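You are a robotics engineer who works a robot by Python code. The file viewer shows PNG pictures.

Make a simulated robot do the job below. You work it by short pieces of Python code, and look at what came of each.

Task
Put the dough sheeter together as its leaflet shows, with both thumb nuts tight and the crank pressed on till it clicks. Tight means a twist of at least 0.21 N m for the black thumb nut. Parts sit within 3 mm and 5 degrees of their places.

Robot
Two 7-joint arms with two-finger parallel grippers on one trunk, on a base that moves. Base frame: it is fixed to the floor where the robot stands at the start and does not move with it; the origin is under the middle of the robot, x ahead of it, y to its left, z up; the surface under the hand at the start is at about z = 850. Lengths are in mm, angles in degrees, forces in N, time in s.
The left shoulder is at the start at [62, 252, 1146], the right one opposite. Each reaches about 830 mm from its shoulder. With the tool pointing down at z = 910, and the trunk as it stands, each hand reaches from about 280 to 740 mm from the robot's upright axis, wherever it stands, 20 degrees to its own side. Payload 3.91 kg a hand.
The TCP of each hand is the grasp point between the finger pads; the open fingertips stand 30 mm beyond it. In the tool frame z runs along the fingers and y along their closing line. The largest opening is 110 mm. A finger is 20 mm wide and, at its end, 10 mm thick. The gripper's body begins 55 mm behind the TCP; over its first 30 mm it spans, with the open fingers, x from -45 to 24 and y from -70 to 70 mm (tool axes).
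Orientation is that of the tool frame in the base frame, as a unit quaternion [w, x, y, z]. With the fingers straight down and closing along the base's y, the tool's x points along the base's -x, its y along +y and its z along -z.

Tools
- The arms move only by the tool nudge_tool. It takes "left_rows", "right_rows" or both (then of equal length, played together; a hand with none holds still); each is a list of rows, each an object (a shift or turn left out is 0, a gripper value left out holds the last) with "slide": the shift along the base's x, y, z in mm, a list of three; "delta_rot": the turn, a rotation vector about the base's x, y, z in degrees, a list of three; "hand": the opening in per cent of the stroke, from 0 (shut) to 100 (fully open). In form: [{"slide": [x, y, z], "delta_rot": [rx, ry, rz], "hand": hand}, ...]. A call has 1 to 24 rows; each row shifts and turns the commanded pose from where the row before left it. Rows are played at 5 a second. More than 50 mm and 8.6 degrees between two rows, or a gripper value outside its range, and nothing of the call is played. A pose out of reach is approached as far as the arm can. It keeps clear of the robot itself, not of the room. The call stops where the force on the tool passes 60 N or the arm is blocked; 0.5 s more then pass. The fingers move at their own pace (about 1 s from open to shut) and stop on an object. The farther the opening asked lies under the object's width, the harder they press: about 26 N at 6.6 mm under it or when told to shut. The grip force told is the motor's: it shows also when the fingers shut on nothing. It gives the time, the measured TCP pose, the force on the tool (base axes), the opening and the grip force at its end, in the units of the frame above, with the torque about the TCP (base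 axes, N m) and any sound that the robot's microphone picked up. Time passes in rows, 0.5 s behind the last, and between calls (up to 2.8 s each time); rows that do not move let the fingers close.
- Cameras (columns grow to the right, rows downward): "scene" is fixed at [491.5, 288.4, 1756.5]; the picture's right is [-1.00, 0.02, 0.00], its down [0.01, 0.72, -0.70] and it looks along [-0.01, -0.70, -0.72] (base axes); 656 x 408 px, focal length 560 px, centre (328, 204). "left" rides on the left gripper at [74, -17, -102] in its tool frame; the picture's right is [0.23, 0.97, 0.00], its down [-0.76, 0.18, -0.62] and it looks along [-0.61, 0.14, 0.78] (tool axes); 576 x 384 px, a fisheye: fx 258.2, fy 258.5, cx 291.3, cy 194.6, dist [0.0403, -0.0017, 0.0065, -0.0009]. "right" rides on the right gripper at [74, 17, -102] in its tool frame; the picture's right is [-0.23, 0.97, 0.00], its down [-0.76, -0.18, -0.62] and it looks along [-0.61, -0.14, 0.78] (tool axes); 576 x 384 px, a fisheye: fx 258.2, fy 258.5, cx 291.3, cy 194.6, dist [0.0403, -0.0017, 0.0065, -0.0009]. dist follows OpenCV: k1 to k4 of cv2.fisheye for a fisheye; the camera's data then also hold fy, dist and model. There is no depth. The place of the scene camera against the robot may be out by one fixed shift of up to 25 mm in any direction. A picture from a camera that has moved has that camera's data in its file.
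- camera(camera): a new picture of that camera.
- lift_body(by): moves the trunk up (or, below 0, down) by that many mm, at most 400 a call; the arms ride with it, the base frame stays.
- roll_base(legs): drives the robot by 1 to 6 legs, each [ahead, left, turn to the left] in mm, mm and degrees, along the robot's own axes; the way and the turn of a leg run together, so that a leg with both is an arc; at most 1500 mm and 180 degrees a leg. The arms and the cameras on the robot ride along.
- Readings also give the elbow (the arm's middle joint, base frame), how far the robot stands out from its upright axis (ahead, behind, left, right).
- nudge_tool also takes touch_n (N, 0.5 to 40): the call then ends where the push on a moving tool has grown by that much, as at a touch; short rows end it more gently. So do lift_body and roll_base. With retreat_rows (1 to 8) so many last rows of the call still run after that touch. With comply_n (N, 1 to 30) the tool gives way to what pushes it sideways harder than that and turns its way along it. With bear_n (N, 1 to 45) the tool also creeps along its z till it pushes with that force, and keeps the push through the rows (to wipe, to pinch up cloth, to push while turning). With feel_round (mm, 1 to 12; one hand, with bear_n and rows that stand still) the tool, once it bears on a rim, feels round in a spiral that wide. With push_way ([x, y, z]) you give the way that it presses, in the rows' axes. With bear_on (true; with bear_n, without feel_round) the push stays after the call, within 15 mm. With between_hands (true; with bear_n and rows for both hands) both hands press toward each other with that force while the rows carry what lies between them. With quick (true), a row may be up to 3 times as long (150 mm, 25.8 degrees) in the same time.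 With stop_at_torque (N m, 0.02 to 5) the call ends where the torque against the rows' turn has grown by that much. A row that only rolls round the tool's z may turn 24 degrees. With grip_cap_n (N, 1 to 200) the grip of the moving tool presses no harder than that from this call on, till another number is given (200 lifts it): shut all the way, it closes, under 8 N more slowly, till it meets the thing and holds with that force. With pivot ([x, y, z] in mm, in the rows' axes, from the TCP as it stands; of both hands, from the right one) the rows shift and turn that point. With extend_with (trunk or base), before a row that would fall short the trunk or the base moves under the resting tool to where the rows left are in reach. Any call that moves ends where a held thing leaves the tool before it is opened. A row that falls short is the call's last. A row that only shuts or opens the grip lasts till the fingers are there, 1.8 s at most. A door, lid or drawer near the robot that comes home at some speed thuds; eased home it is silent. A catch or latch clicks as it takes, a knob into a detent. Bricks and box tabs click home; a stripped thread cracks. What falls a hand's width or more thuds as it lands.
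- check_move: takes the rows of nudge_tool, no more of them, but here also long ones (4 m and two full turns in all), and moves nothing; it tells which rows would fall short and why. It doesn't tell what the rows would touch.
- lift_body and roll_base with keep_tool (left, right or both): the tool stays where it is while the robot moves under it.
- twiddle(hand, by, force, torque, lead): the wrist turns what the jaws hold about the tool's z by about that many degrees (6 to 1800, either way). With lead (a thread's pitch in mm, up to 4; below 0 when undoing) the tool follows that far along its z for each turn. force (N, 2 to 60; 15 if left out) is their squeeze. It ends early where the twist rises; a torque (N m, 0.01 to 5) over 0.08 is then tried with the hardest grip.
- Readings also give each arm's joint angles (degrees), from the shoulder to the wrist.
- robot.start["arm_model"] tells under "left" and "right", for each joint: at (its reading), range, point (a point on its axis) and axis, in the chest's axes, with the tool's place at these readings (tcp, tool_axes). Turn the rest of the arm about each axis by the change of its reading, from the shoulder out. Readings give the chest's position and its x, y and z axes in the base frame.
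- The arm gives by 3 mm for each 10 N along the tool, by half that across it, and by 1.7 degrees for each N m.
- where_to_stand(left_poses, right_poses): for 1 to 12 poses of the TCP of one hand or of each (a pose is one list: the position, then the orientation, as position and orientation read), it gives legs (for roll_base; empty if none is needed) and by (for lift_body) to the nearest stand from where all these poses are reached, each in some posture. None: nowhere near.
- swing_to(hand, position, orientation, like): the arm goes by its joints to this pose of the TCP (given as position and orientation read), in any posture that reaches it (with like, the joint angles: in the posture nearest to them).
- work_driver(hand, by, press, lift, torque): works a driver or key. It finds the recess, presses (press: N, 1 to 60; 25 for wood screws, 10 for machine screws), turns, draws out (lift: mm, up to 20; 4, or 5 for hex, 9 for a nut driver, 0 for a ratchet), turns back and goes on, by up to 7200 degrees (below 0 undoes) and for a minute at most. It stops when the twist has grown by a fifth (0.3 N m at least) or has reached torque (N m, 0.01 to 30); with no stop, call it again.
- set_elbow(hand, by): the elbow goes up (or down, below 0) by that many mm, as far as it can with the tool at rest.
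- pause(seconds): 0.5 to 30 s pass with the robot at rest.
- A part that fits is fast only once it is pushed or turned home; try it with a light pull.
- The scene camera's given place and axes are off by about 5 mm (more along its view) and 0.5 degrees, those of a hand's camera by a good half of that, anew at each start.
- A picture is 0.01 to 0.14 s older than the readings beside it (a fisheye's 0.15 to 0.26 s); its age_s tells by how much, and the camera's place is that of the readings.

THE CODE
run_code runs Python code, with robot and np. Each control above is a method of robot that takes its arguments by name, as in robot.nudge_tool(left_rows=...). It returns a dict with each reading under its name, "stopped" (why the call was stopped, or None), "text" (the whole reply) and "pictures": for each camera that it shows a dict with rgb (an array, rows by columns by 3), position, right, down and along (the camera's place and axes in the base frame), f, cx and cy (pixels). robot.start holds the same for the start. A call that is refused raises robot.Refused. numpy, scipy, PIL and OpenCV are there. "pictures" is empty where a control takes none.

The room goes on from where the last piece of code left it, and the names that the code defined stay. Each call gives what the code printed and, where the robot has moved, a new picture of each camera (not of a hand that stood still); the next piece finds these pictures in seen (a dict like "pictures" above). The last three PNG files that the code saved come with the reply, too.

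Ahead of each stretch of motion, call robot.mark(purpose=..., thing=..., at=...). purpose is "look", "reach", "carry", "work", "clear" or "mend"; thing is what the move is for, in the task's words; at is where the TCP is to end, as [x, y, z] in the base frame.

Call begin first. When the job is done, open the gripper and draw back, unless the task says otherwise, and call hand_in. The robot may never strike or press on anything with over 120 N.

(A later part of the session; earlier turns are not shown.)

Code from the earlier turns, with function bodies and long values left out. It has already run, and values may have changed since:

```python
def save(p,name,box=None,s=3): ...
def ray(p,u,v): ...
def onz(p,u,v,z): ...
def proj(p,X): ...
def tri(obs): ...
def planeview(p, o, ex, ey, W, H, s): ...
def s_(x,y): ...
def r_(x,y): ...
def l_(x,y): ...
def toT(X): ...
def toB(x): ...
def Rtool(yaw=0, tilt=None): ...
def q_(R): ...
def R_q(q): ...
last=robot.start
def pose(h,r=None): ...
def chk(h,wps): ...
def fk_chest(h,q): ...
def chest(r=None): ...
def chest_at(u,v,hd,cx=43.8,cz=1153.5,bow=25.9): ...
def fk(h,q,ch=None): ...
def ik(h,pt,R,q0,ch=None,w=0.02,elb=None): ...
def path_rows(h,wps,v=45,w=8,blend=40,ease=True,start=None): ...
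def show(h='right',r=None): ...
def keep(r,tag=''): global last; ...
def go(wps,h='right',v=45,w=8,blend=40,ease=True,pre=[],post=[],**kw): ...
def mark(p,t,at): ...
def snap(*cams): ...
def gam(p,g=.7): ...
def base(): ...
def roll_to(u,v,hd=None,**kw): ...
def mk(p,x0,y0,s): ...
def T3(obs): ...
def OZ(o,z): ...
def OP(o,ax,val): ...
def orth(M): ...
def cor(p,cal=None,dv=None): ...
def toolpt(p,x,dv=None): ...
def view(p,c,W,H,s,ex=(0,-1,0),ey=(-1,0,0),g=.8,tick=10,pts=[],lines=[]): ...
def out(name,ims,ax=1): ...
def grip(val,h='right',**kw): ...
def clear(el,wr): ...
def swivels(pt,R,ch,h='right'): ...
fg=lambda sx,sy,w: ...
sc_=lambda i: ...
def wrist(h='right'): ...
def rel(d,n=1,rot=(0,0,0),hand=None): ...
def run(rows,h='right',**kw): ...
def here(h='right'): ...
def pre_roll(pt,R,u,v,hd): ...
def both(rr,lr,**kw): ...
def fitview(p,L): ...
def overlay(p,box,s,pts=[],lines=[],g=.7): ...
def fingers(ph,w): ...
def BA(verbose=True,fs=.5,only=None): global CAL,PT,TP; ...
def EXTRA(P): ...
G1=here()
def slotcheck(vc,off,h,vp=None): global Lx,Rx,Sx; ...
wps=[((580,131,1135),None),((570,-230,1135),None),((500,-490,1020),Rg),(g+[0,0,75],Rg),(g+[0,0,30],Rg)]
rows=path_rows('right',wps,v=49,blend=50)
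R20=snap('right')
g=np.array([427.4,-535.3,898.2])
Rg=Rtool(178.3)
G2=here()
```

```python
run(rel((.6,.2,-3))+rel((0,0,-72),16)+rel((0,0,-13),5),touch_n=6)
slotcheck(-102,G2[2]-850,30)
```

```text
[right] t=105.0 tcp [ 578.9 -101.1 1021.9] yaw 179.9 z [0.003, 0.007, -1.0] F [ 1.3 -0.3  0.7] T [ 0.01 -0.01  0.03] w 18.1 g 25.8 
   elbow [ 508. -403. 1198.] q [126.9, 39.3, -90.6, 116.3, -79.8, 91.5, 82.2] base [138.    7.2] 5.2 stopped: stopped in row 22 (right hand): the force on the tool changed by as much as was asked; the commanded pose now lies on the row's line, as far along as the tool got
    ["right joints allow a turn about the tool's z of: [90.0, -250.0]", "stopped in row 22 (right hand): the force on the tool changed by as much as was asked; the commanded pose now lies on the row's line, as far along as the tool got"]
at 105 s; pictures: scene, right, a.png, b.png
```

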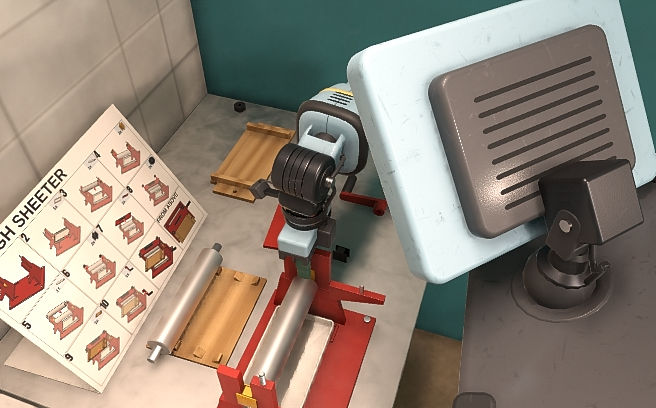

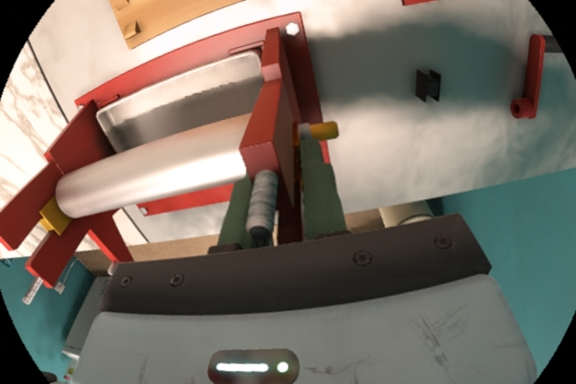

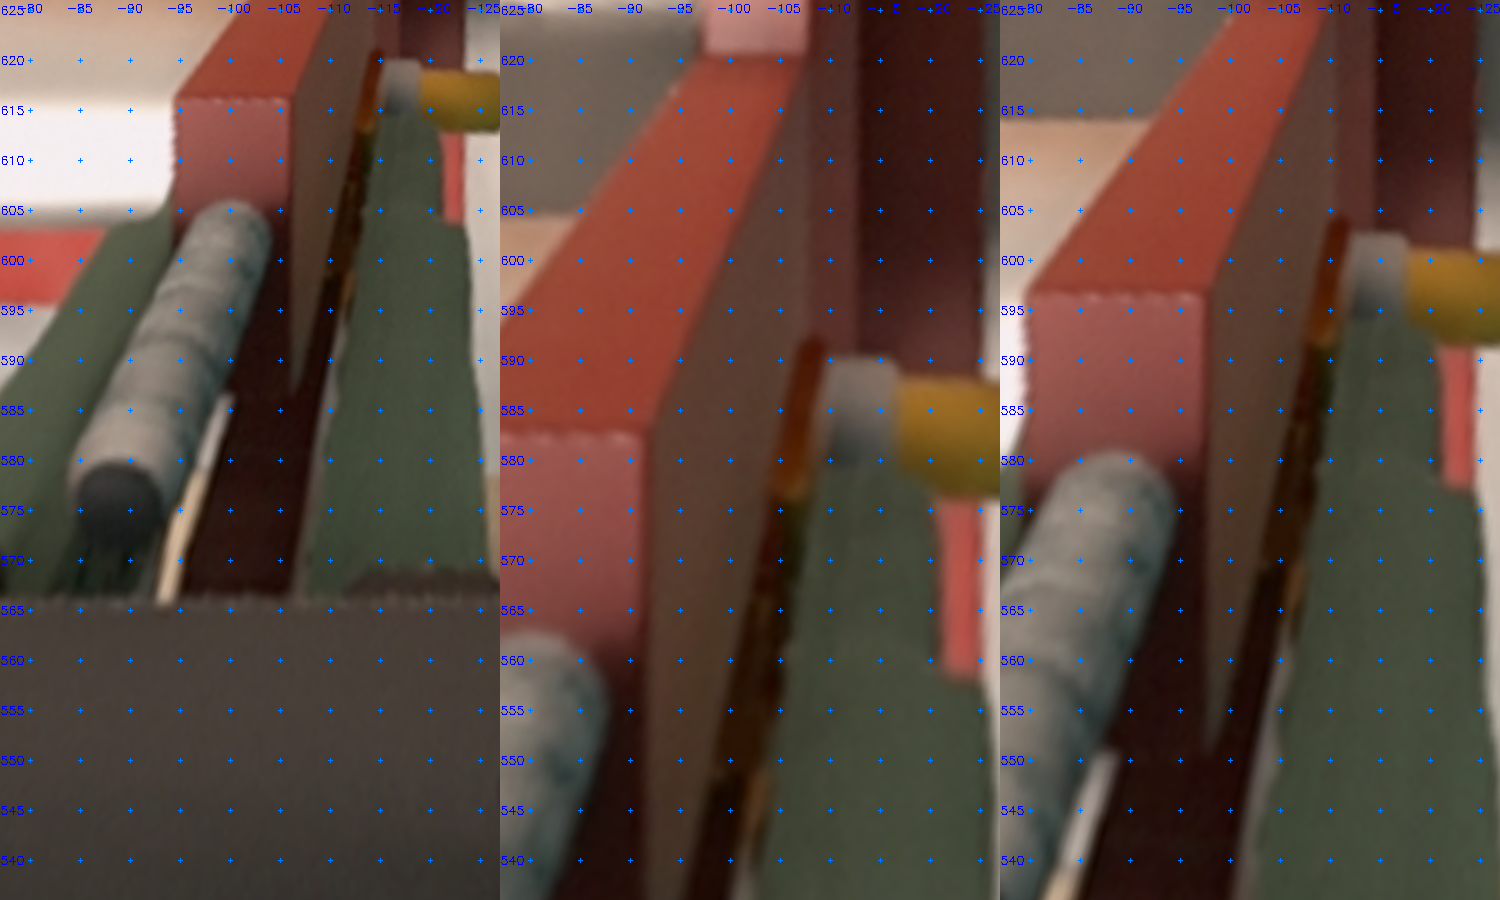

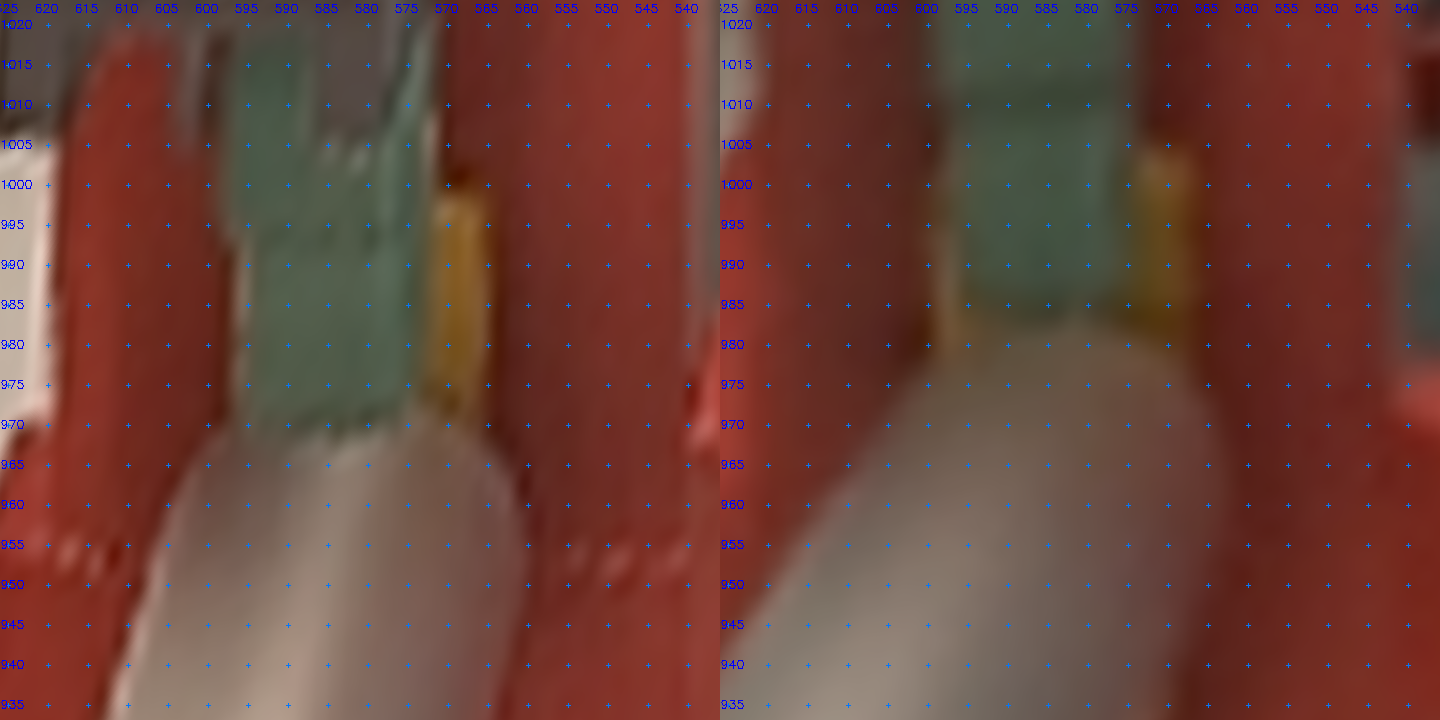

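```python
g=np.array([795.3,-45.8,894.5]);Rg=Rtool(-88.5)
wps=[((580,-101,1135),None),((690,-70,1125),Rtool(-140),57),(g+[-5,0,85],Rg),(g,Rg)]
rows=path_rows('right',wps,v=42,blend=40);print(len(rows),robot.check_move(right_rows=rows)['text'])
mark('clear','second brass block',(580,-101,1120))
grip(31)
mark('reach','second roller',g)
go(wps,v=42,blend=40)
S21,R21=snap('scene','right')
out('a.png',view(R21,(796,-40,881),180,120,7))
out('b.png',overlay(S21,(130,210,270,390),7,lines=fingers(R21,63)))
```

```text
18 every row is in reach
[right] t=105.6 tcp [ 578.6 -101.4 1021.4] yaw 180.0 z [0.001, 0.004, -1.0] F [-0.5  0.   0. ] T [ 0.01 -0.02  0.03] w 34.0 g 0.0 
   elbow [ 509. -405. 1195.] q [126.9, 39.4, -90.5, 116.6, -79.8, 91.5, 82.4] base [137.9   7.2] 5.2 stopped: None
    ['left_mean force: [0.28, 0.07, -0.49]', 'right_mean force: [0.39, -0.14, 0.05]', "right joints allow a turn about the tool's z of: [90.0, -250.0]"]
[right] t=109.6 tcp [796.  -45.7 893.7] yaw -88.3 z [0.002, 0.003, -1.0] F [ 0.1 -0.4 -0.1] T [-0.01  0.03 -0.02] w 63.0 g 0.2 
   elbow [ 554. -235. 1116.] q [111.8, 9.8, -93.1, 48.5, -90.7, 84.0, -47.7] base [138.    7.2] 5.2 stopped: None
    ["right joints allow a turn about the tool's z of: [220.0, -120.0]"]
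at 110 s; pictures: scene, right, a.png, b.png
```

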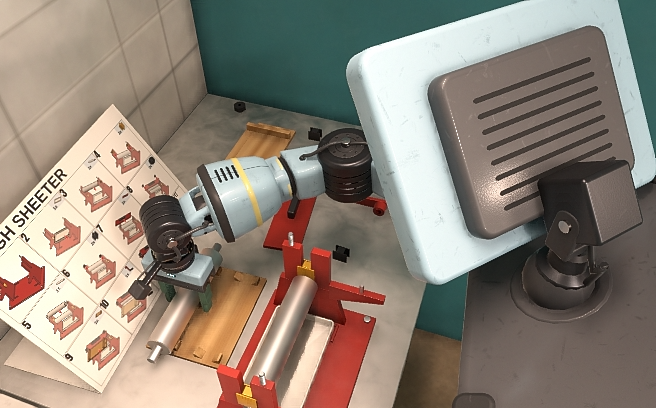

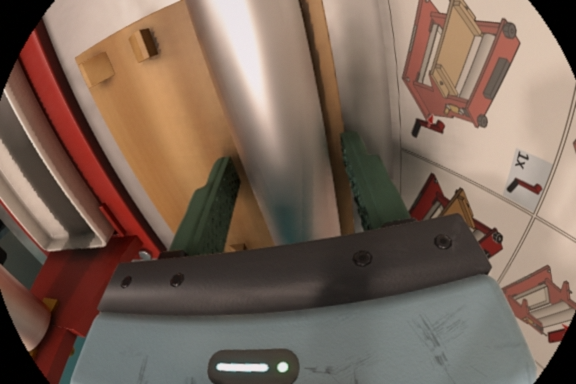

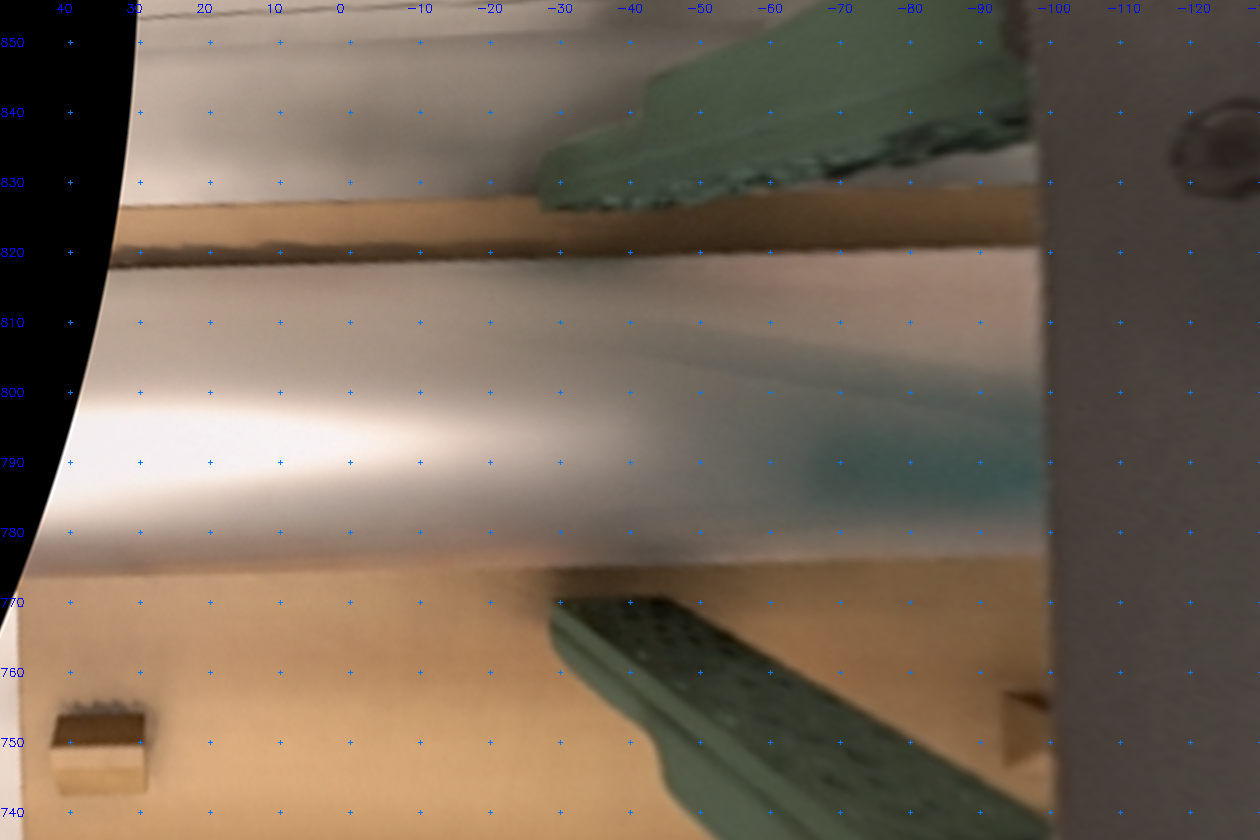

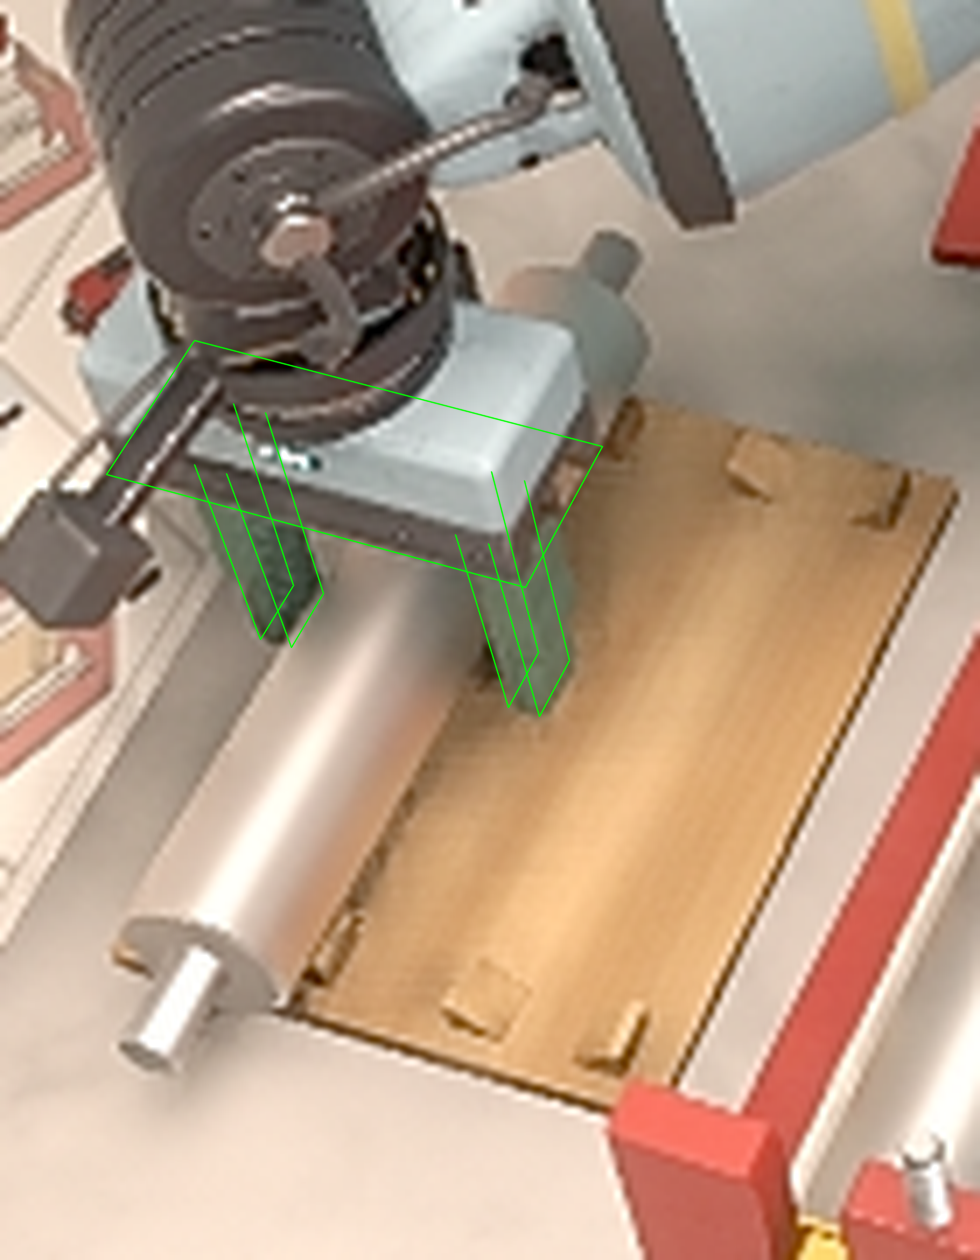

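```python
run(rel((1.2,0,0),1,hand=0)+[{},{},{}])
G3=here();assert 43<last['right_gripper_width']<46
mark('carry','second roller',(580,14,1024))
Rt=Rtool(-90)
go([(G3+[-3,0,70],None),((700,10,1124),Rt),((579.7,14,1124),Rt),((579.7,14,1072),Rt)],v=30,blend=40,pre=rel((0,0,0)))
def rollcheck():
    global Sx,Rx,Lx
    Sx,Rx,Lx=snap('scene','right','left')
    za=here()[2]-(G3[2]-880.5)
    out('a.png',[view(p,(581,10,za),330,110,4.5,pts=[(580.5,145.8,za),(580.5,-118.2,za)]) for p in (Sx,Rx,Lx)],0)
rollcheck()
```

```text
[right] t=110.6 tcp [797.7 -45.  895. ] yaw -88.3 z [0.002, 0.003, -1.0] F [ 0.6 -1.   0.4] T [0.   0.02 0.05] w 45.0 g 26.0 
   elbow [ 551. -238. 1118.] q [111.8, 9.5, -93.1, 47.9, -90.7, 84.0, -48.0] base [138.    7.2] 5.2 stopped: None
    ['left_mean force: [-0.04, -0.08, 0.01]', 'right_mean force: [0.6, -0.22, 0.02]', "right joints allow a turn about the tool's z of: [220.0, -120.0]"]
[right] t=114.4 tcp [ 578.8   13.3 1072.2] yaw -90.0 z [-0.003, -0.005, -1.0] F [-0.2 -0.4 -8. ] T [ 0.03 -0.02  0.02] w 45.0 g 26.2 
   elbow [ 540. -288. 1229.] q [130.7, 18.7, -86.7, 100.8, -74.7, 95.4, -1.8] base [138.    7.2] 5.2 stopped: None
    ["right joints allow a turn about the tool's z of: [200.0, -170.0]"]
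at 114 s; pictures: scene, right, a.png
```

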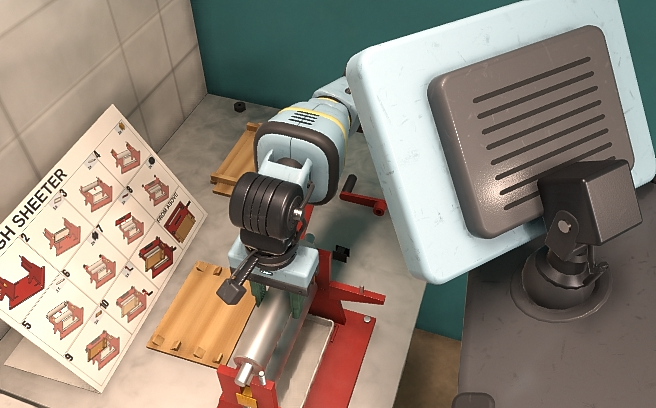

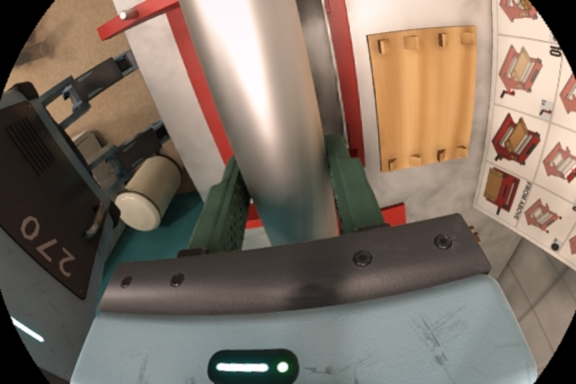

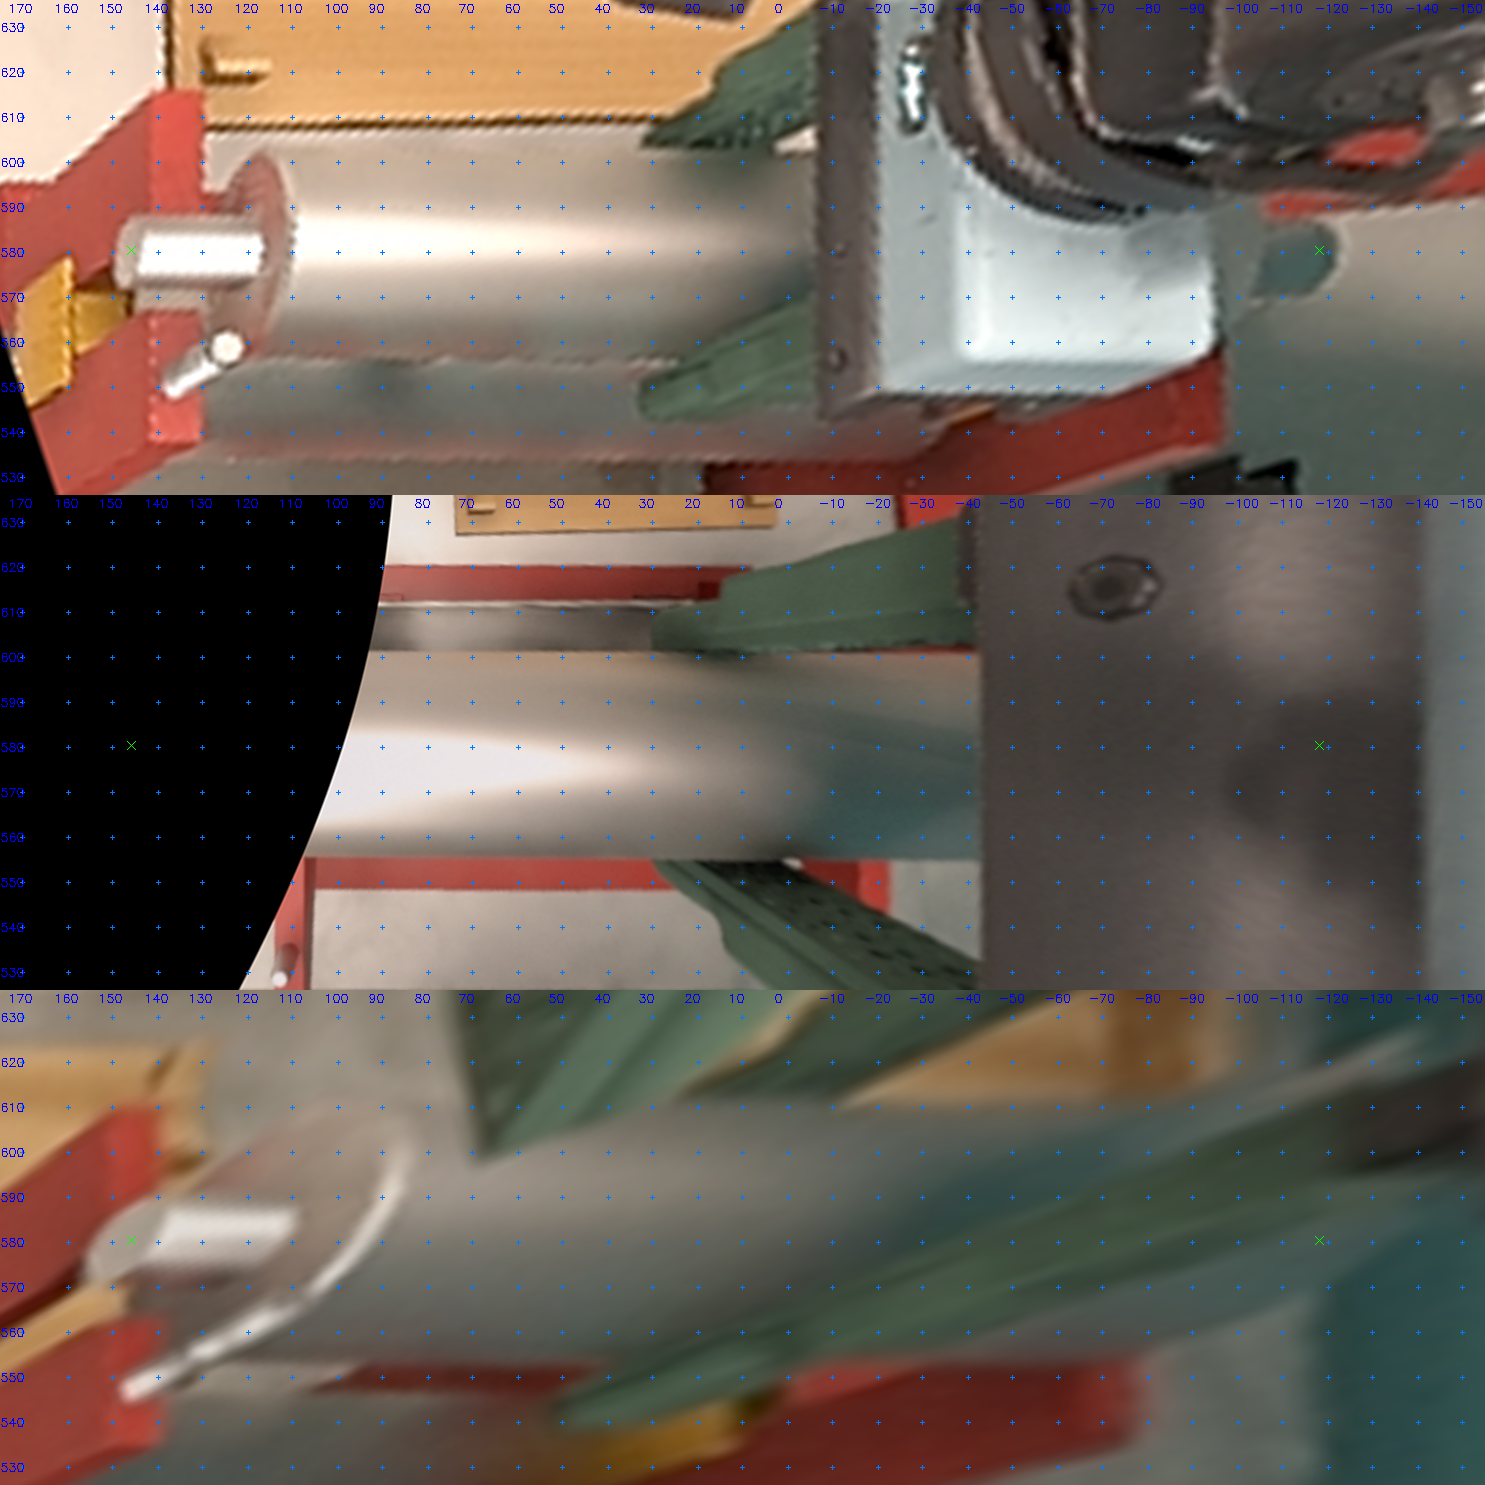

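```python
run(rel((1.1,0,-3),1,rot=(0,0,.25))+rel((0,0,-38),9)+rel((0,0,-12),5),touch_n=12)
rollcheck()
```

```text
[right] t=118.0 tcp [ 579.8   13.9 1025.8] yaw -90.0 z [-0.004, -0.002, -1.0] F [-0.8 -0.3 -8. ] T [ 0.04  0.   -0.01] w 45.0 g 25.5 
   elbow [ 546. -294. 1201.] q [126.5, 19.2, -89.3, 103.0, -79.3, 92.0, -1.0] base [138.    7.2] 5.2 stopped: stopped in row 15 (right hand): the force on the tool changed by as much as was asked; the commanded pose now lies on the row's line, as far along as the tool got
    ["right joints allow a turn about the tool's z of: [200.0, -170.0]", "stopped in row 15 (right hand): the force on the tool changed by as much as was asked; the commanded pose now lies on the row's line, as far along as the tool got"]
at 118 s; pictures: scene, right, a.png
```

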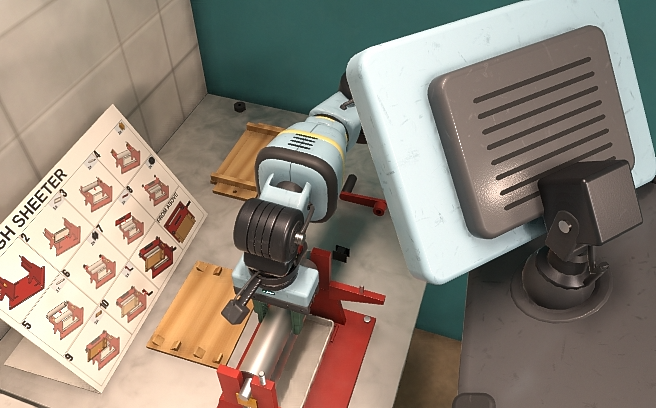

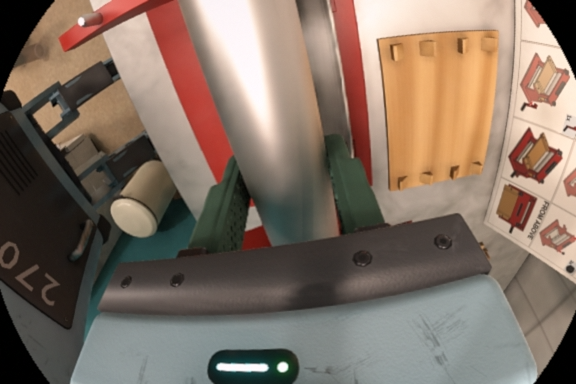

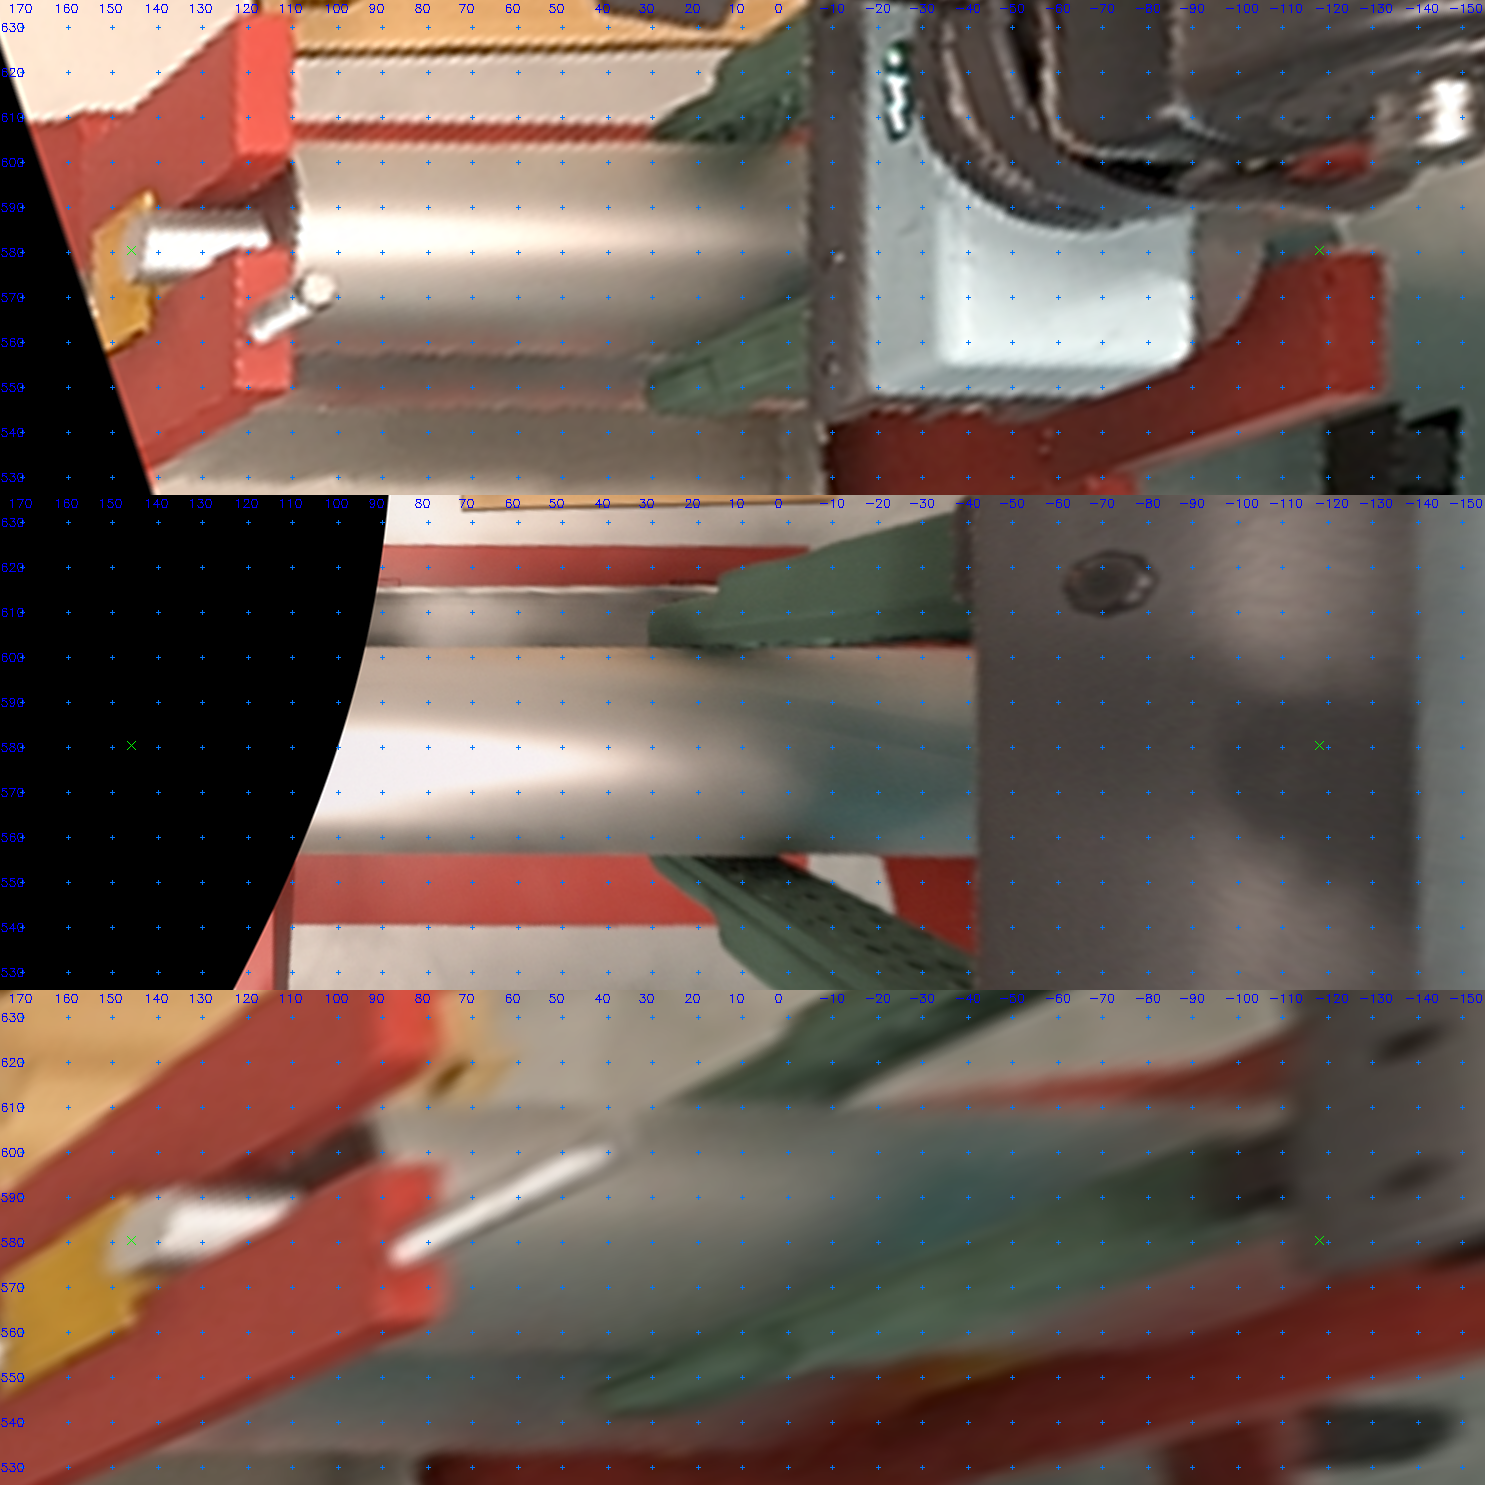

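```python
run(rel((0,0,-2.5),1)+[{},{}])
assert last['right_wrist_force'][2]>-4
mark('clear','second roller',(580,14,1120))
grip(55)
g=np.array([566.5,-250.5,896]);Rg=Rtool(176)
mark('reach','black block',g)
go([((580,12,1130),Rtool(-100)),((572,-225,1135),Rtool(-160),31),(g+[0,0,90],Rg),(g+[0,0,28],Rg)],v=45,blend=40)
S22,R22=snap('scene','right')
out('a.png',[view(R22,(567,-250,z),60,70,12,tick=5) for z in (873,850)],1)
```

```text
[right] t=118.6 tcp [ 579.8   13.9 1025.8] yaw -90.0 z [-0.004, -0.002, -1.0] F [-1.7 -1.4 -0.1] T [0.02 0.03 0.03] w 45.0 g 25.8 
   elbow [ 546. -294. 1201.] q [126.5, 19.2, -89.3, 103.0, -79.4, 92.0, -1.0] base [138.    7.2] 5.2 stopped: None
    ['left_mean force: [-0.6, 0.23, 0.07]', 'right_mean force: [-1.03, -0.3, -0.87]', "right joints allow a turn about the tool's z of: [200.0, -170.0]"]
[right] t=119.6 tcp [ 580.1   14.  1026.2] yaw -90.0 z [-0.004, -0.002, -1.0] F [0.4 0.9 0.2] T [-0.04  0.02 -0.02] w 60.8 g 0.1 
   elbow [ 546. -294. 1201.] q [126.4, 19.2, -89.2, 102.9, -79.4, 92.1, -1.0] base [138.    7.2] 5.2 stopped: None
    ['left_mean force: [0.25, -0.01, 0.21]', 'right_mean force: [0.17, 0.02, -3.1]', "right joints allow a turn about the tool's z of: [200.0, -170.0]"]
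[right] t=123.4 tcp [ 565.1 -249.1  922.6] yaw 176.3 z [-0.002, -0.0, -1.0] F [-0.3  0.1  0.2] T [-0.01 -0.    0.  ] w 33.6 g 0.1 
   elbow [ 411. -512. 1154.] q [121.9, 65.4, -102.9, 125.7, -92.4, 82.5, 68.9] base [138.    7.2] 5.2 stopped: None
    ["right joints allow a turn about the tool's z of: [100.0, -240.0]"]
at 123 s; pictures: scene, right, a.png
```

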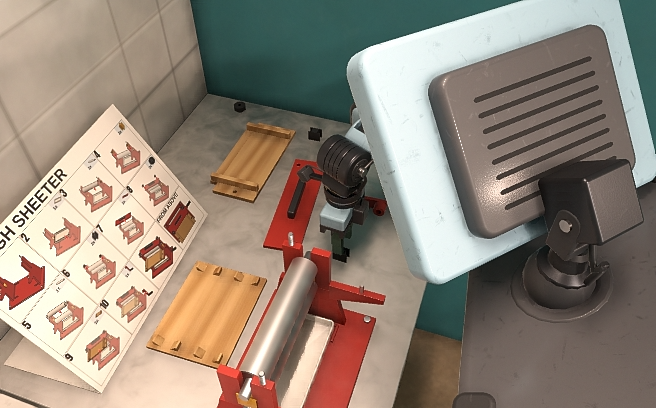

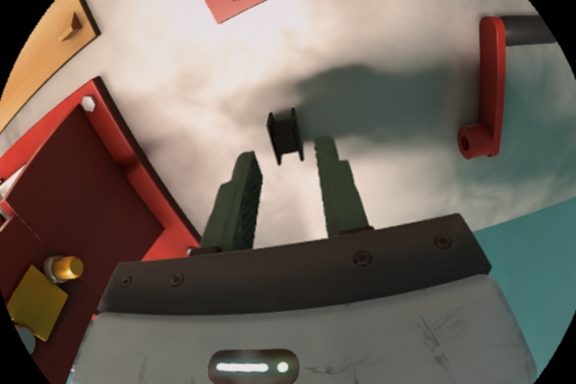

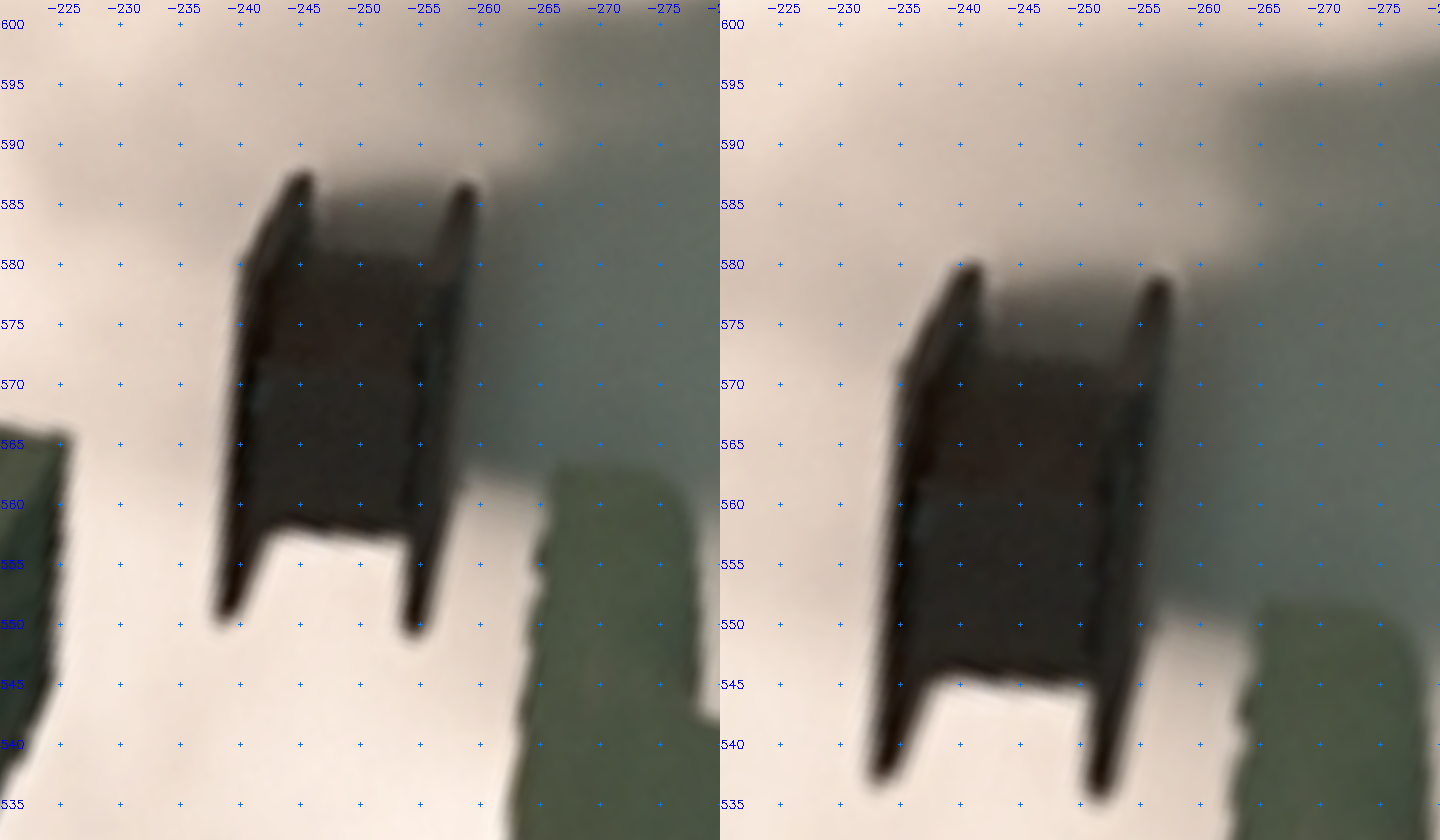

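```python
g=np.array([564.6,-247.8,895]);Rg=Rtool(175.5)
go([(g,Rg)],v=20)
grip(0);G4=here()
assert 15<last['right_gripper_width']<20
mark('carry','black block',(580.5,129.6,1063))
go([((572,-225,1145),Rtool(180)),((578,131.5,1145),None),((578,131.5,1098),None)],v=48,blend=50)
slotcheck(129.6,G4[2]-850,23)
```

```text
[right] t=124.7 tcp [ 565.  -248.8  893.7] yaw 175.4 z [-0.002, -0.0, -1.0] F [-0.8 -0.6 -0.8] T [ 0.   -0.03  0.01] w 33.6 g 0.1 
   elbow [ 414. -509. 1146.] q [118.4, 64.6, -104.2, 124.8, -96.0, 79.7, 70.3] base [138.    7.2] 5.2 stopped: None
    ["right joints allow a turn about the tool's z of: [100.0, -240.0]"]
[right] t=125.2 tcp [ 564.9 -248.8  893.6] yaw 175.4 z [-0.002, -0.0, -1.0] F [-0.4  0.9  0.3] T [-0.02 -0.02  0.  ] w 17.8 g 26.4 
   elbow [ 413. -509. 1144.] q [118.4, 64.6, -104.2, 124.8, -96.1, 79.7, 70.3] base [138.    7.2] 5.2 stopped: None
    ['left_mean force: [-0.43, -0.03, 0.2]', 'right_mean force: [0.11, -0.37, 0.1]', "right joints allow a turn about the tool's z of: [100.0, -240.0]"]
[right] t=128.9 tcp [ 577.5  132.9 1097.5] yaw 179.9 z [0.006, 0.003, -1.0] F [-0.5  0.  -0.2] T [0.02 0.01 0.02] w 17.8 g 26.3 
   elbow [ 525. -173. 1266.] q [138.6, -1.6, -92.4, 78.7, -67.6, 91.3, 85.3] base [138.    7.2] 5.2 stopped: None
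    ["right joints allow a turn about the tool's z of: [100.0, -260.0]"]
at 129 s; pictures: scene, right, a.png, b.png
```

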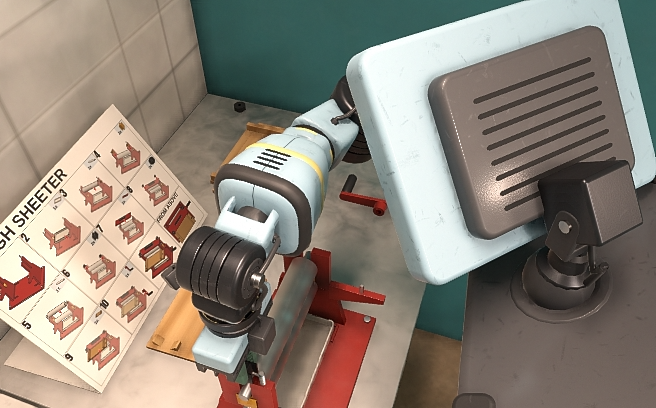

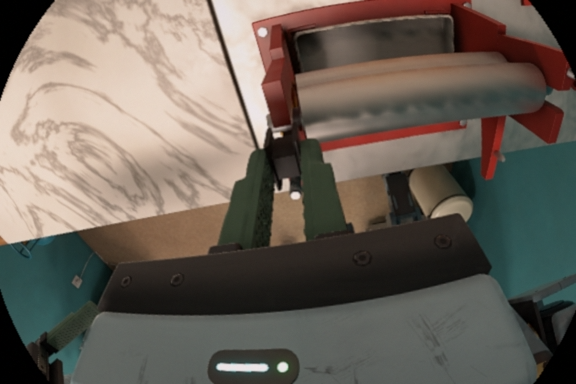

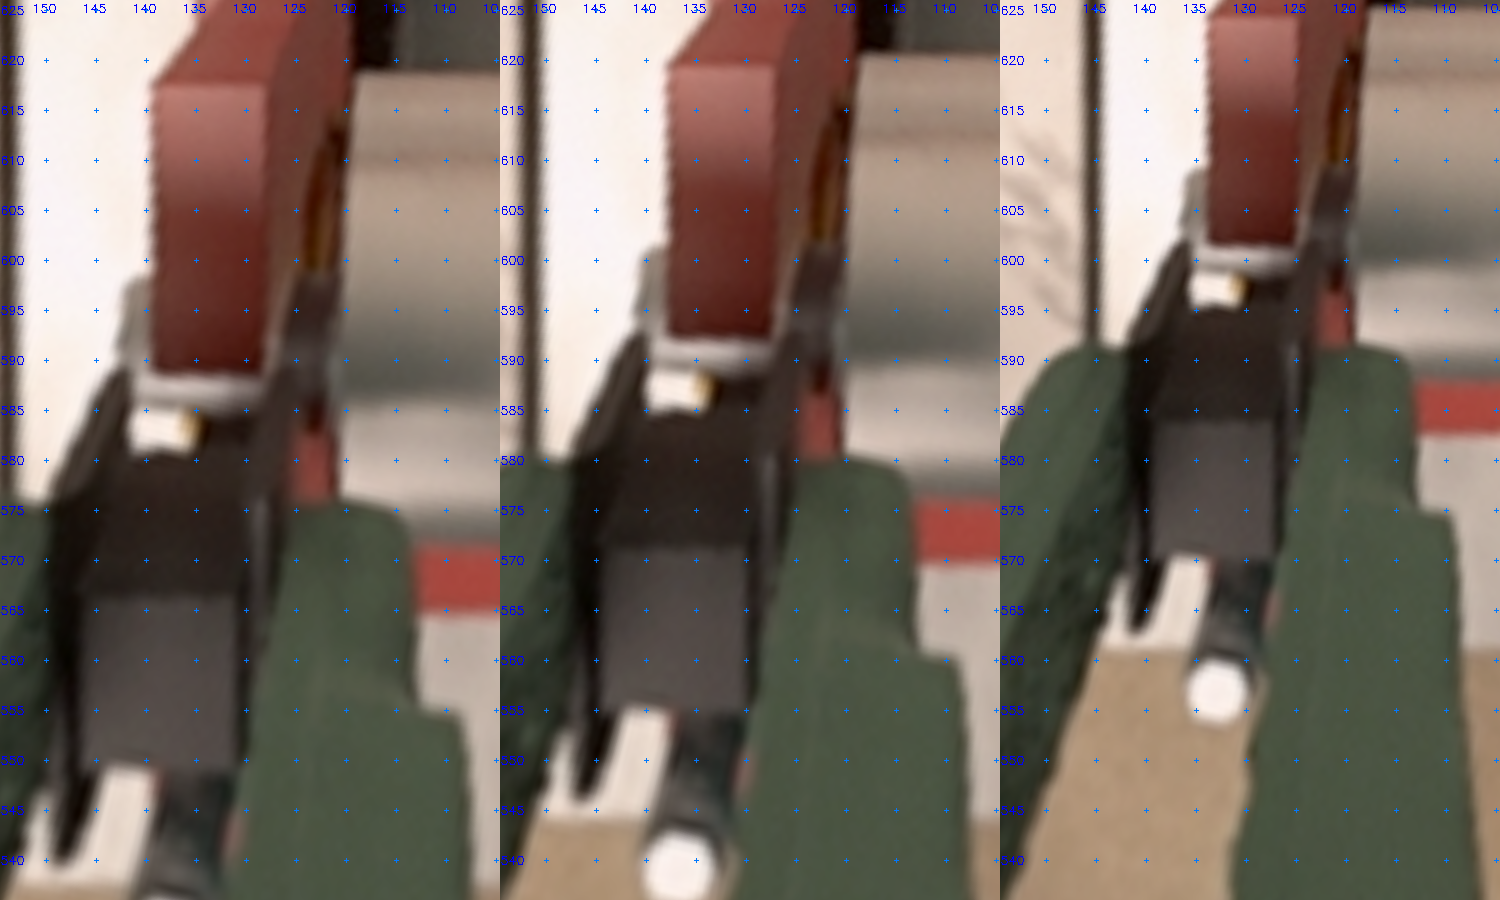

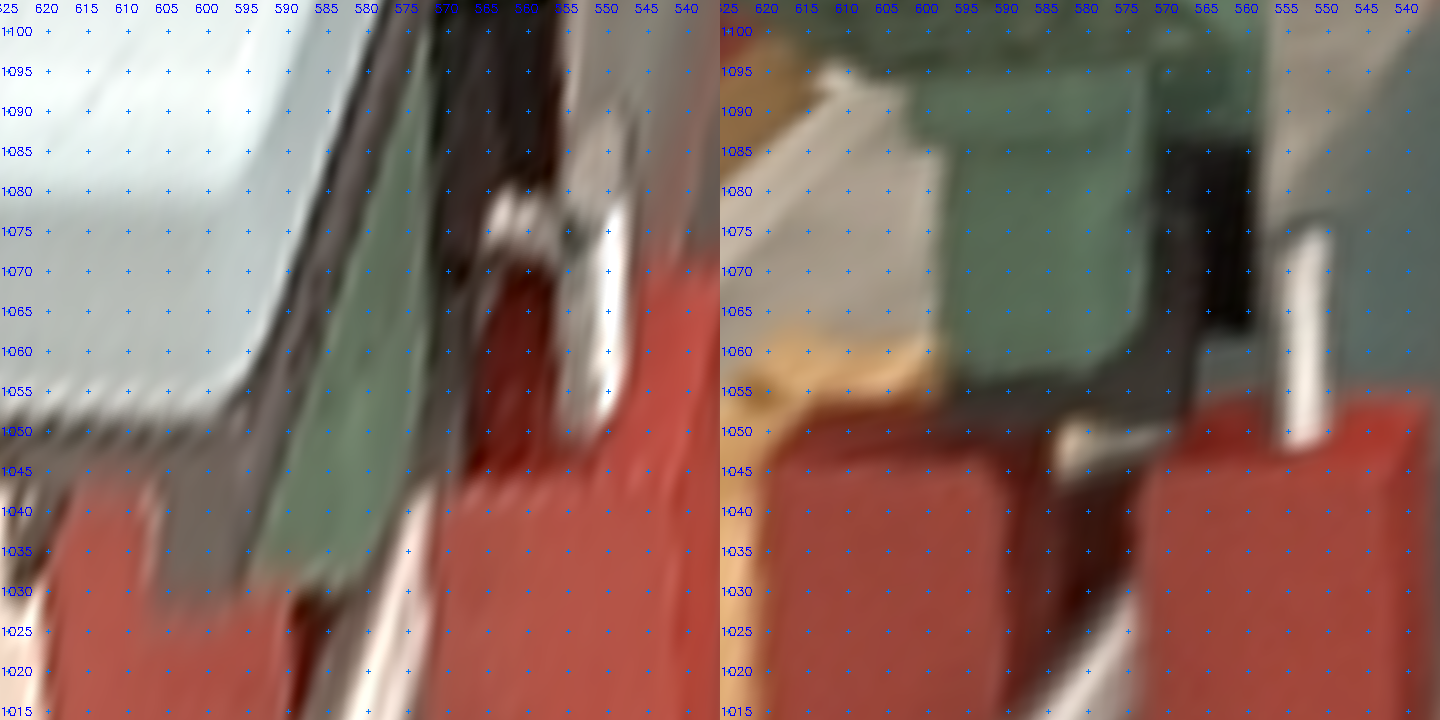

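```python
run(rel((.1,.4,-3))+rel((0,0,-26),6)+rel((0,0,-12),5),touch_n=5)
slotcheck(129.6,G4[2]-850,23)
```

```text
[right] t=131.7 tcp [ 579.1  131.2 1065.2] yaw 179.9 z [0.006, 0.003, -1.0] F [0.7 1.2 0. ] T [ 0.02 -0.02  0.  ] w 17.8 g 26.0 
   elbow [ 526. -174. 1252.] q [135.9, -1.3, -94.4, 80.9, -69.9, 88.4, 86.5] base [138.    7.2] 5.2 stopped: stopped in row 12 (right hand): the force on the tool changed by as much as was asked; the commanded pose now lies on the row's line, as far along as the tool got
    ["right joints allow a turn about the tool's z of: [90.0, -260.0]", "stopped in row 12 (right hand): the force on the tool changed by as much as was asked; the commanded pose now lies on the row's line, as far along as the tool got"]
at 132 s; pictures: scene, right, a.png, b.png
```

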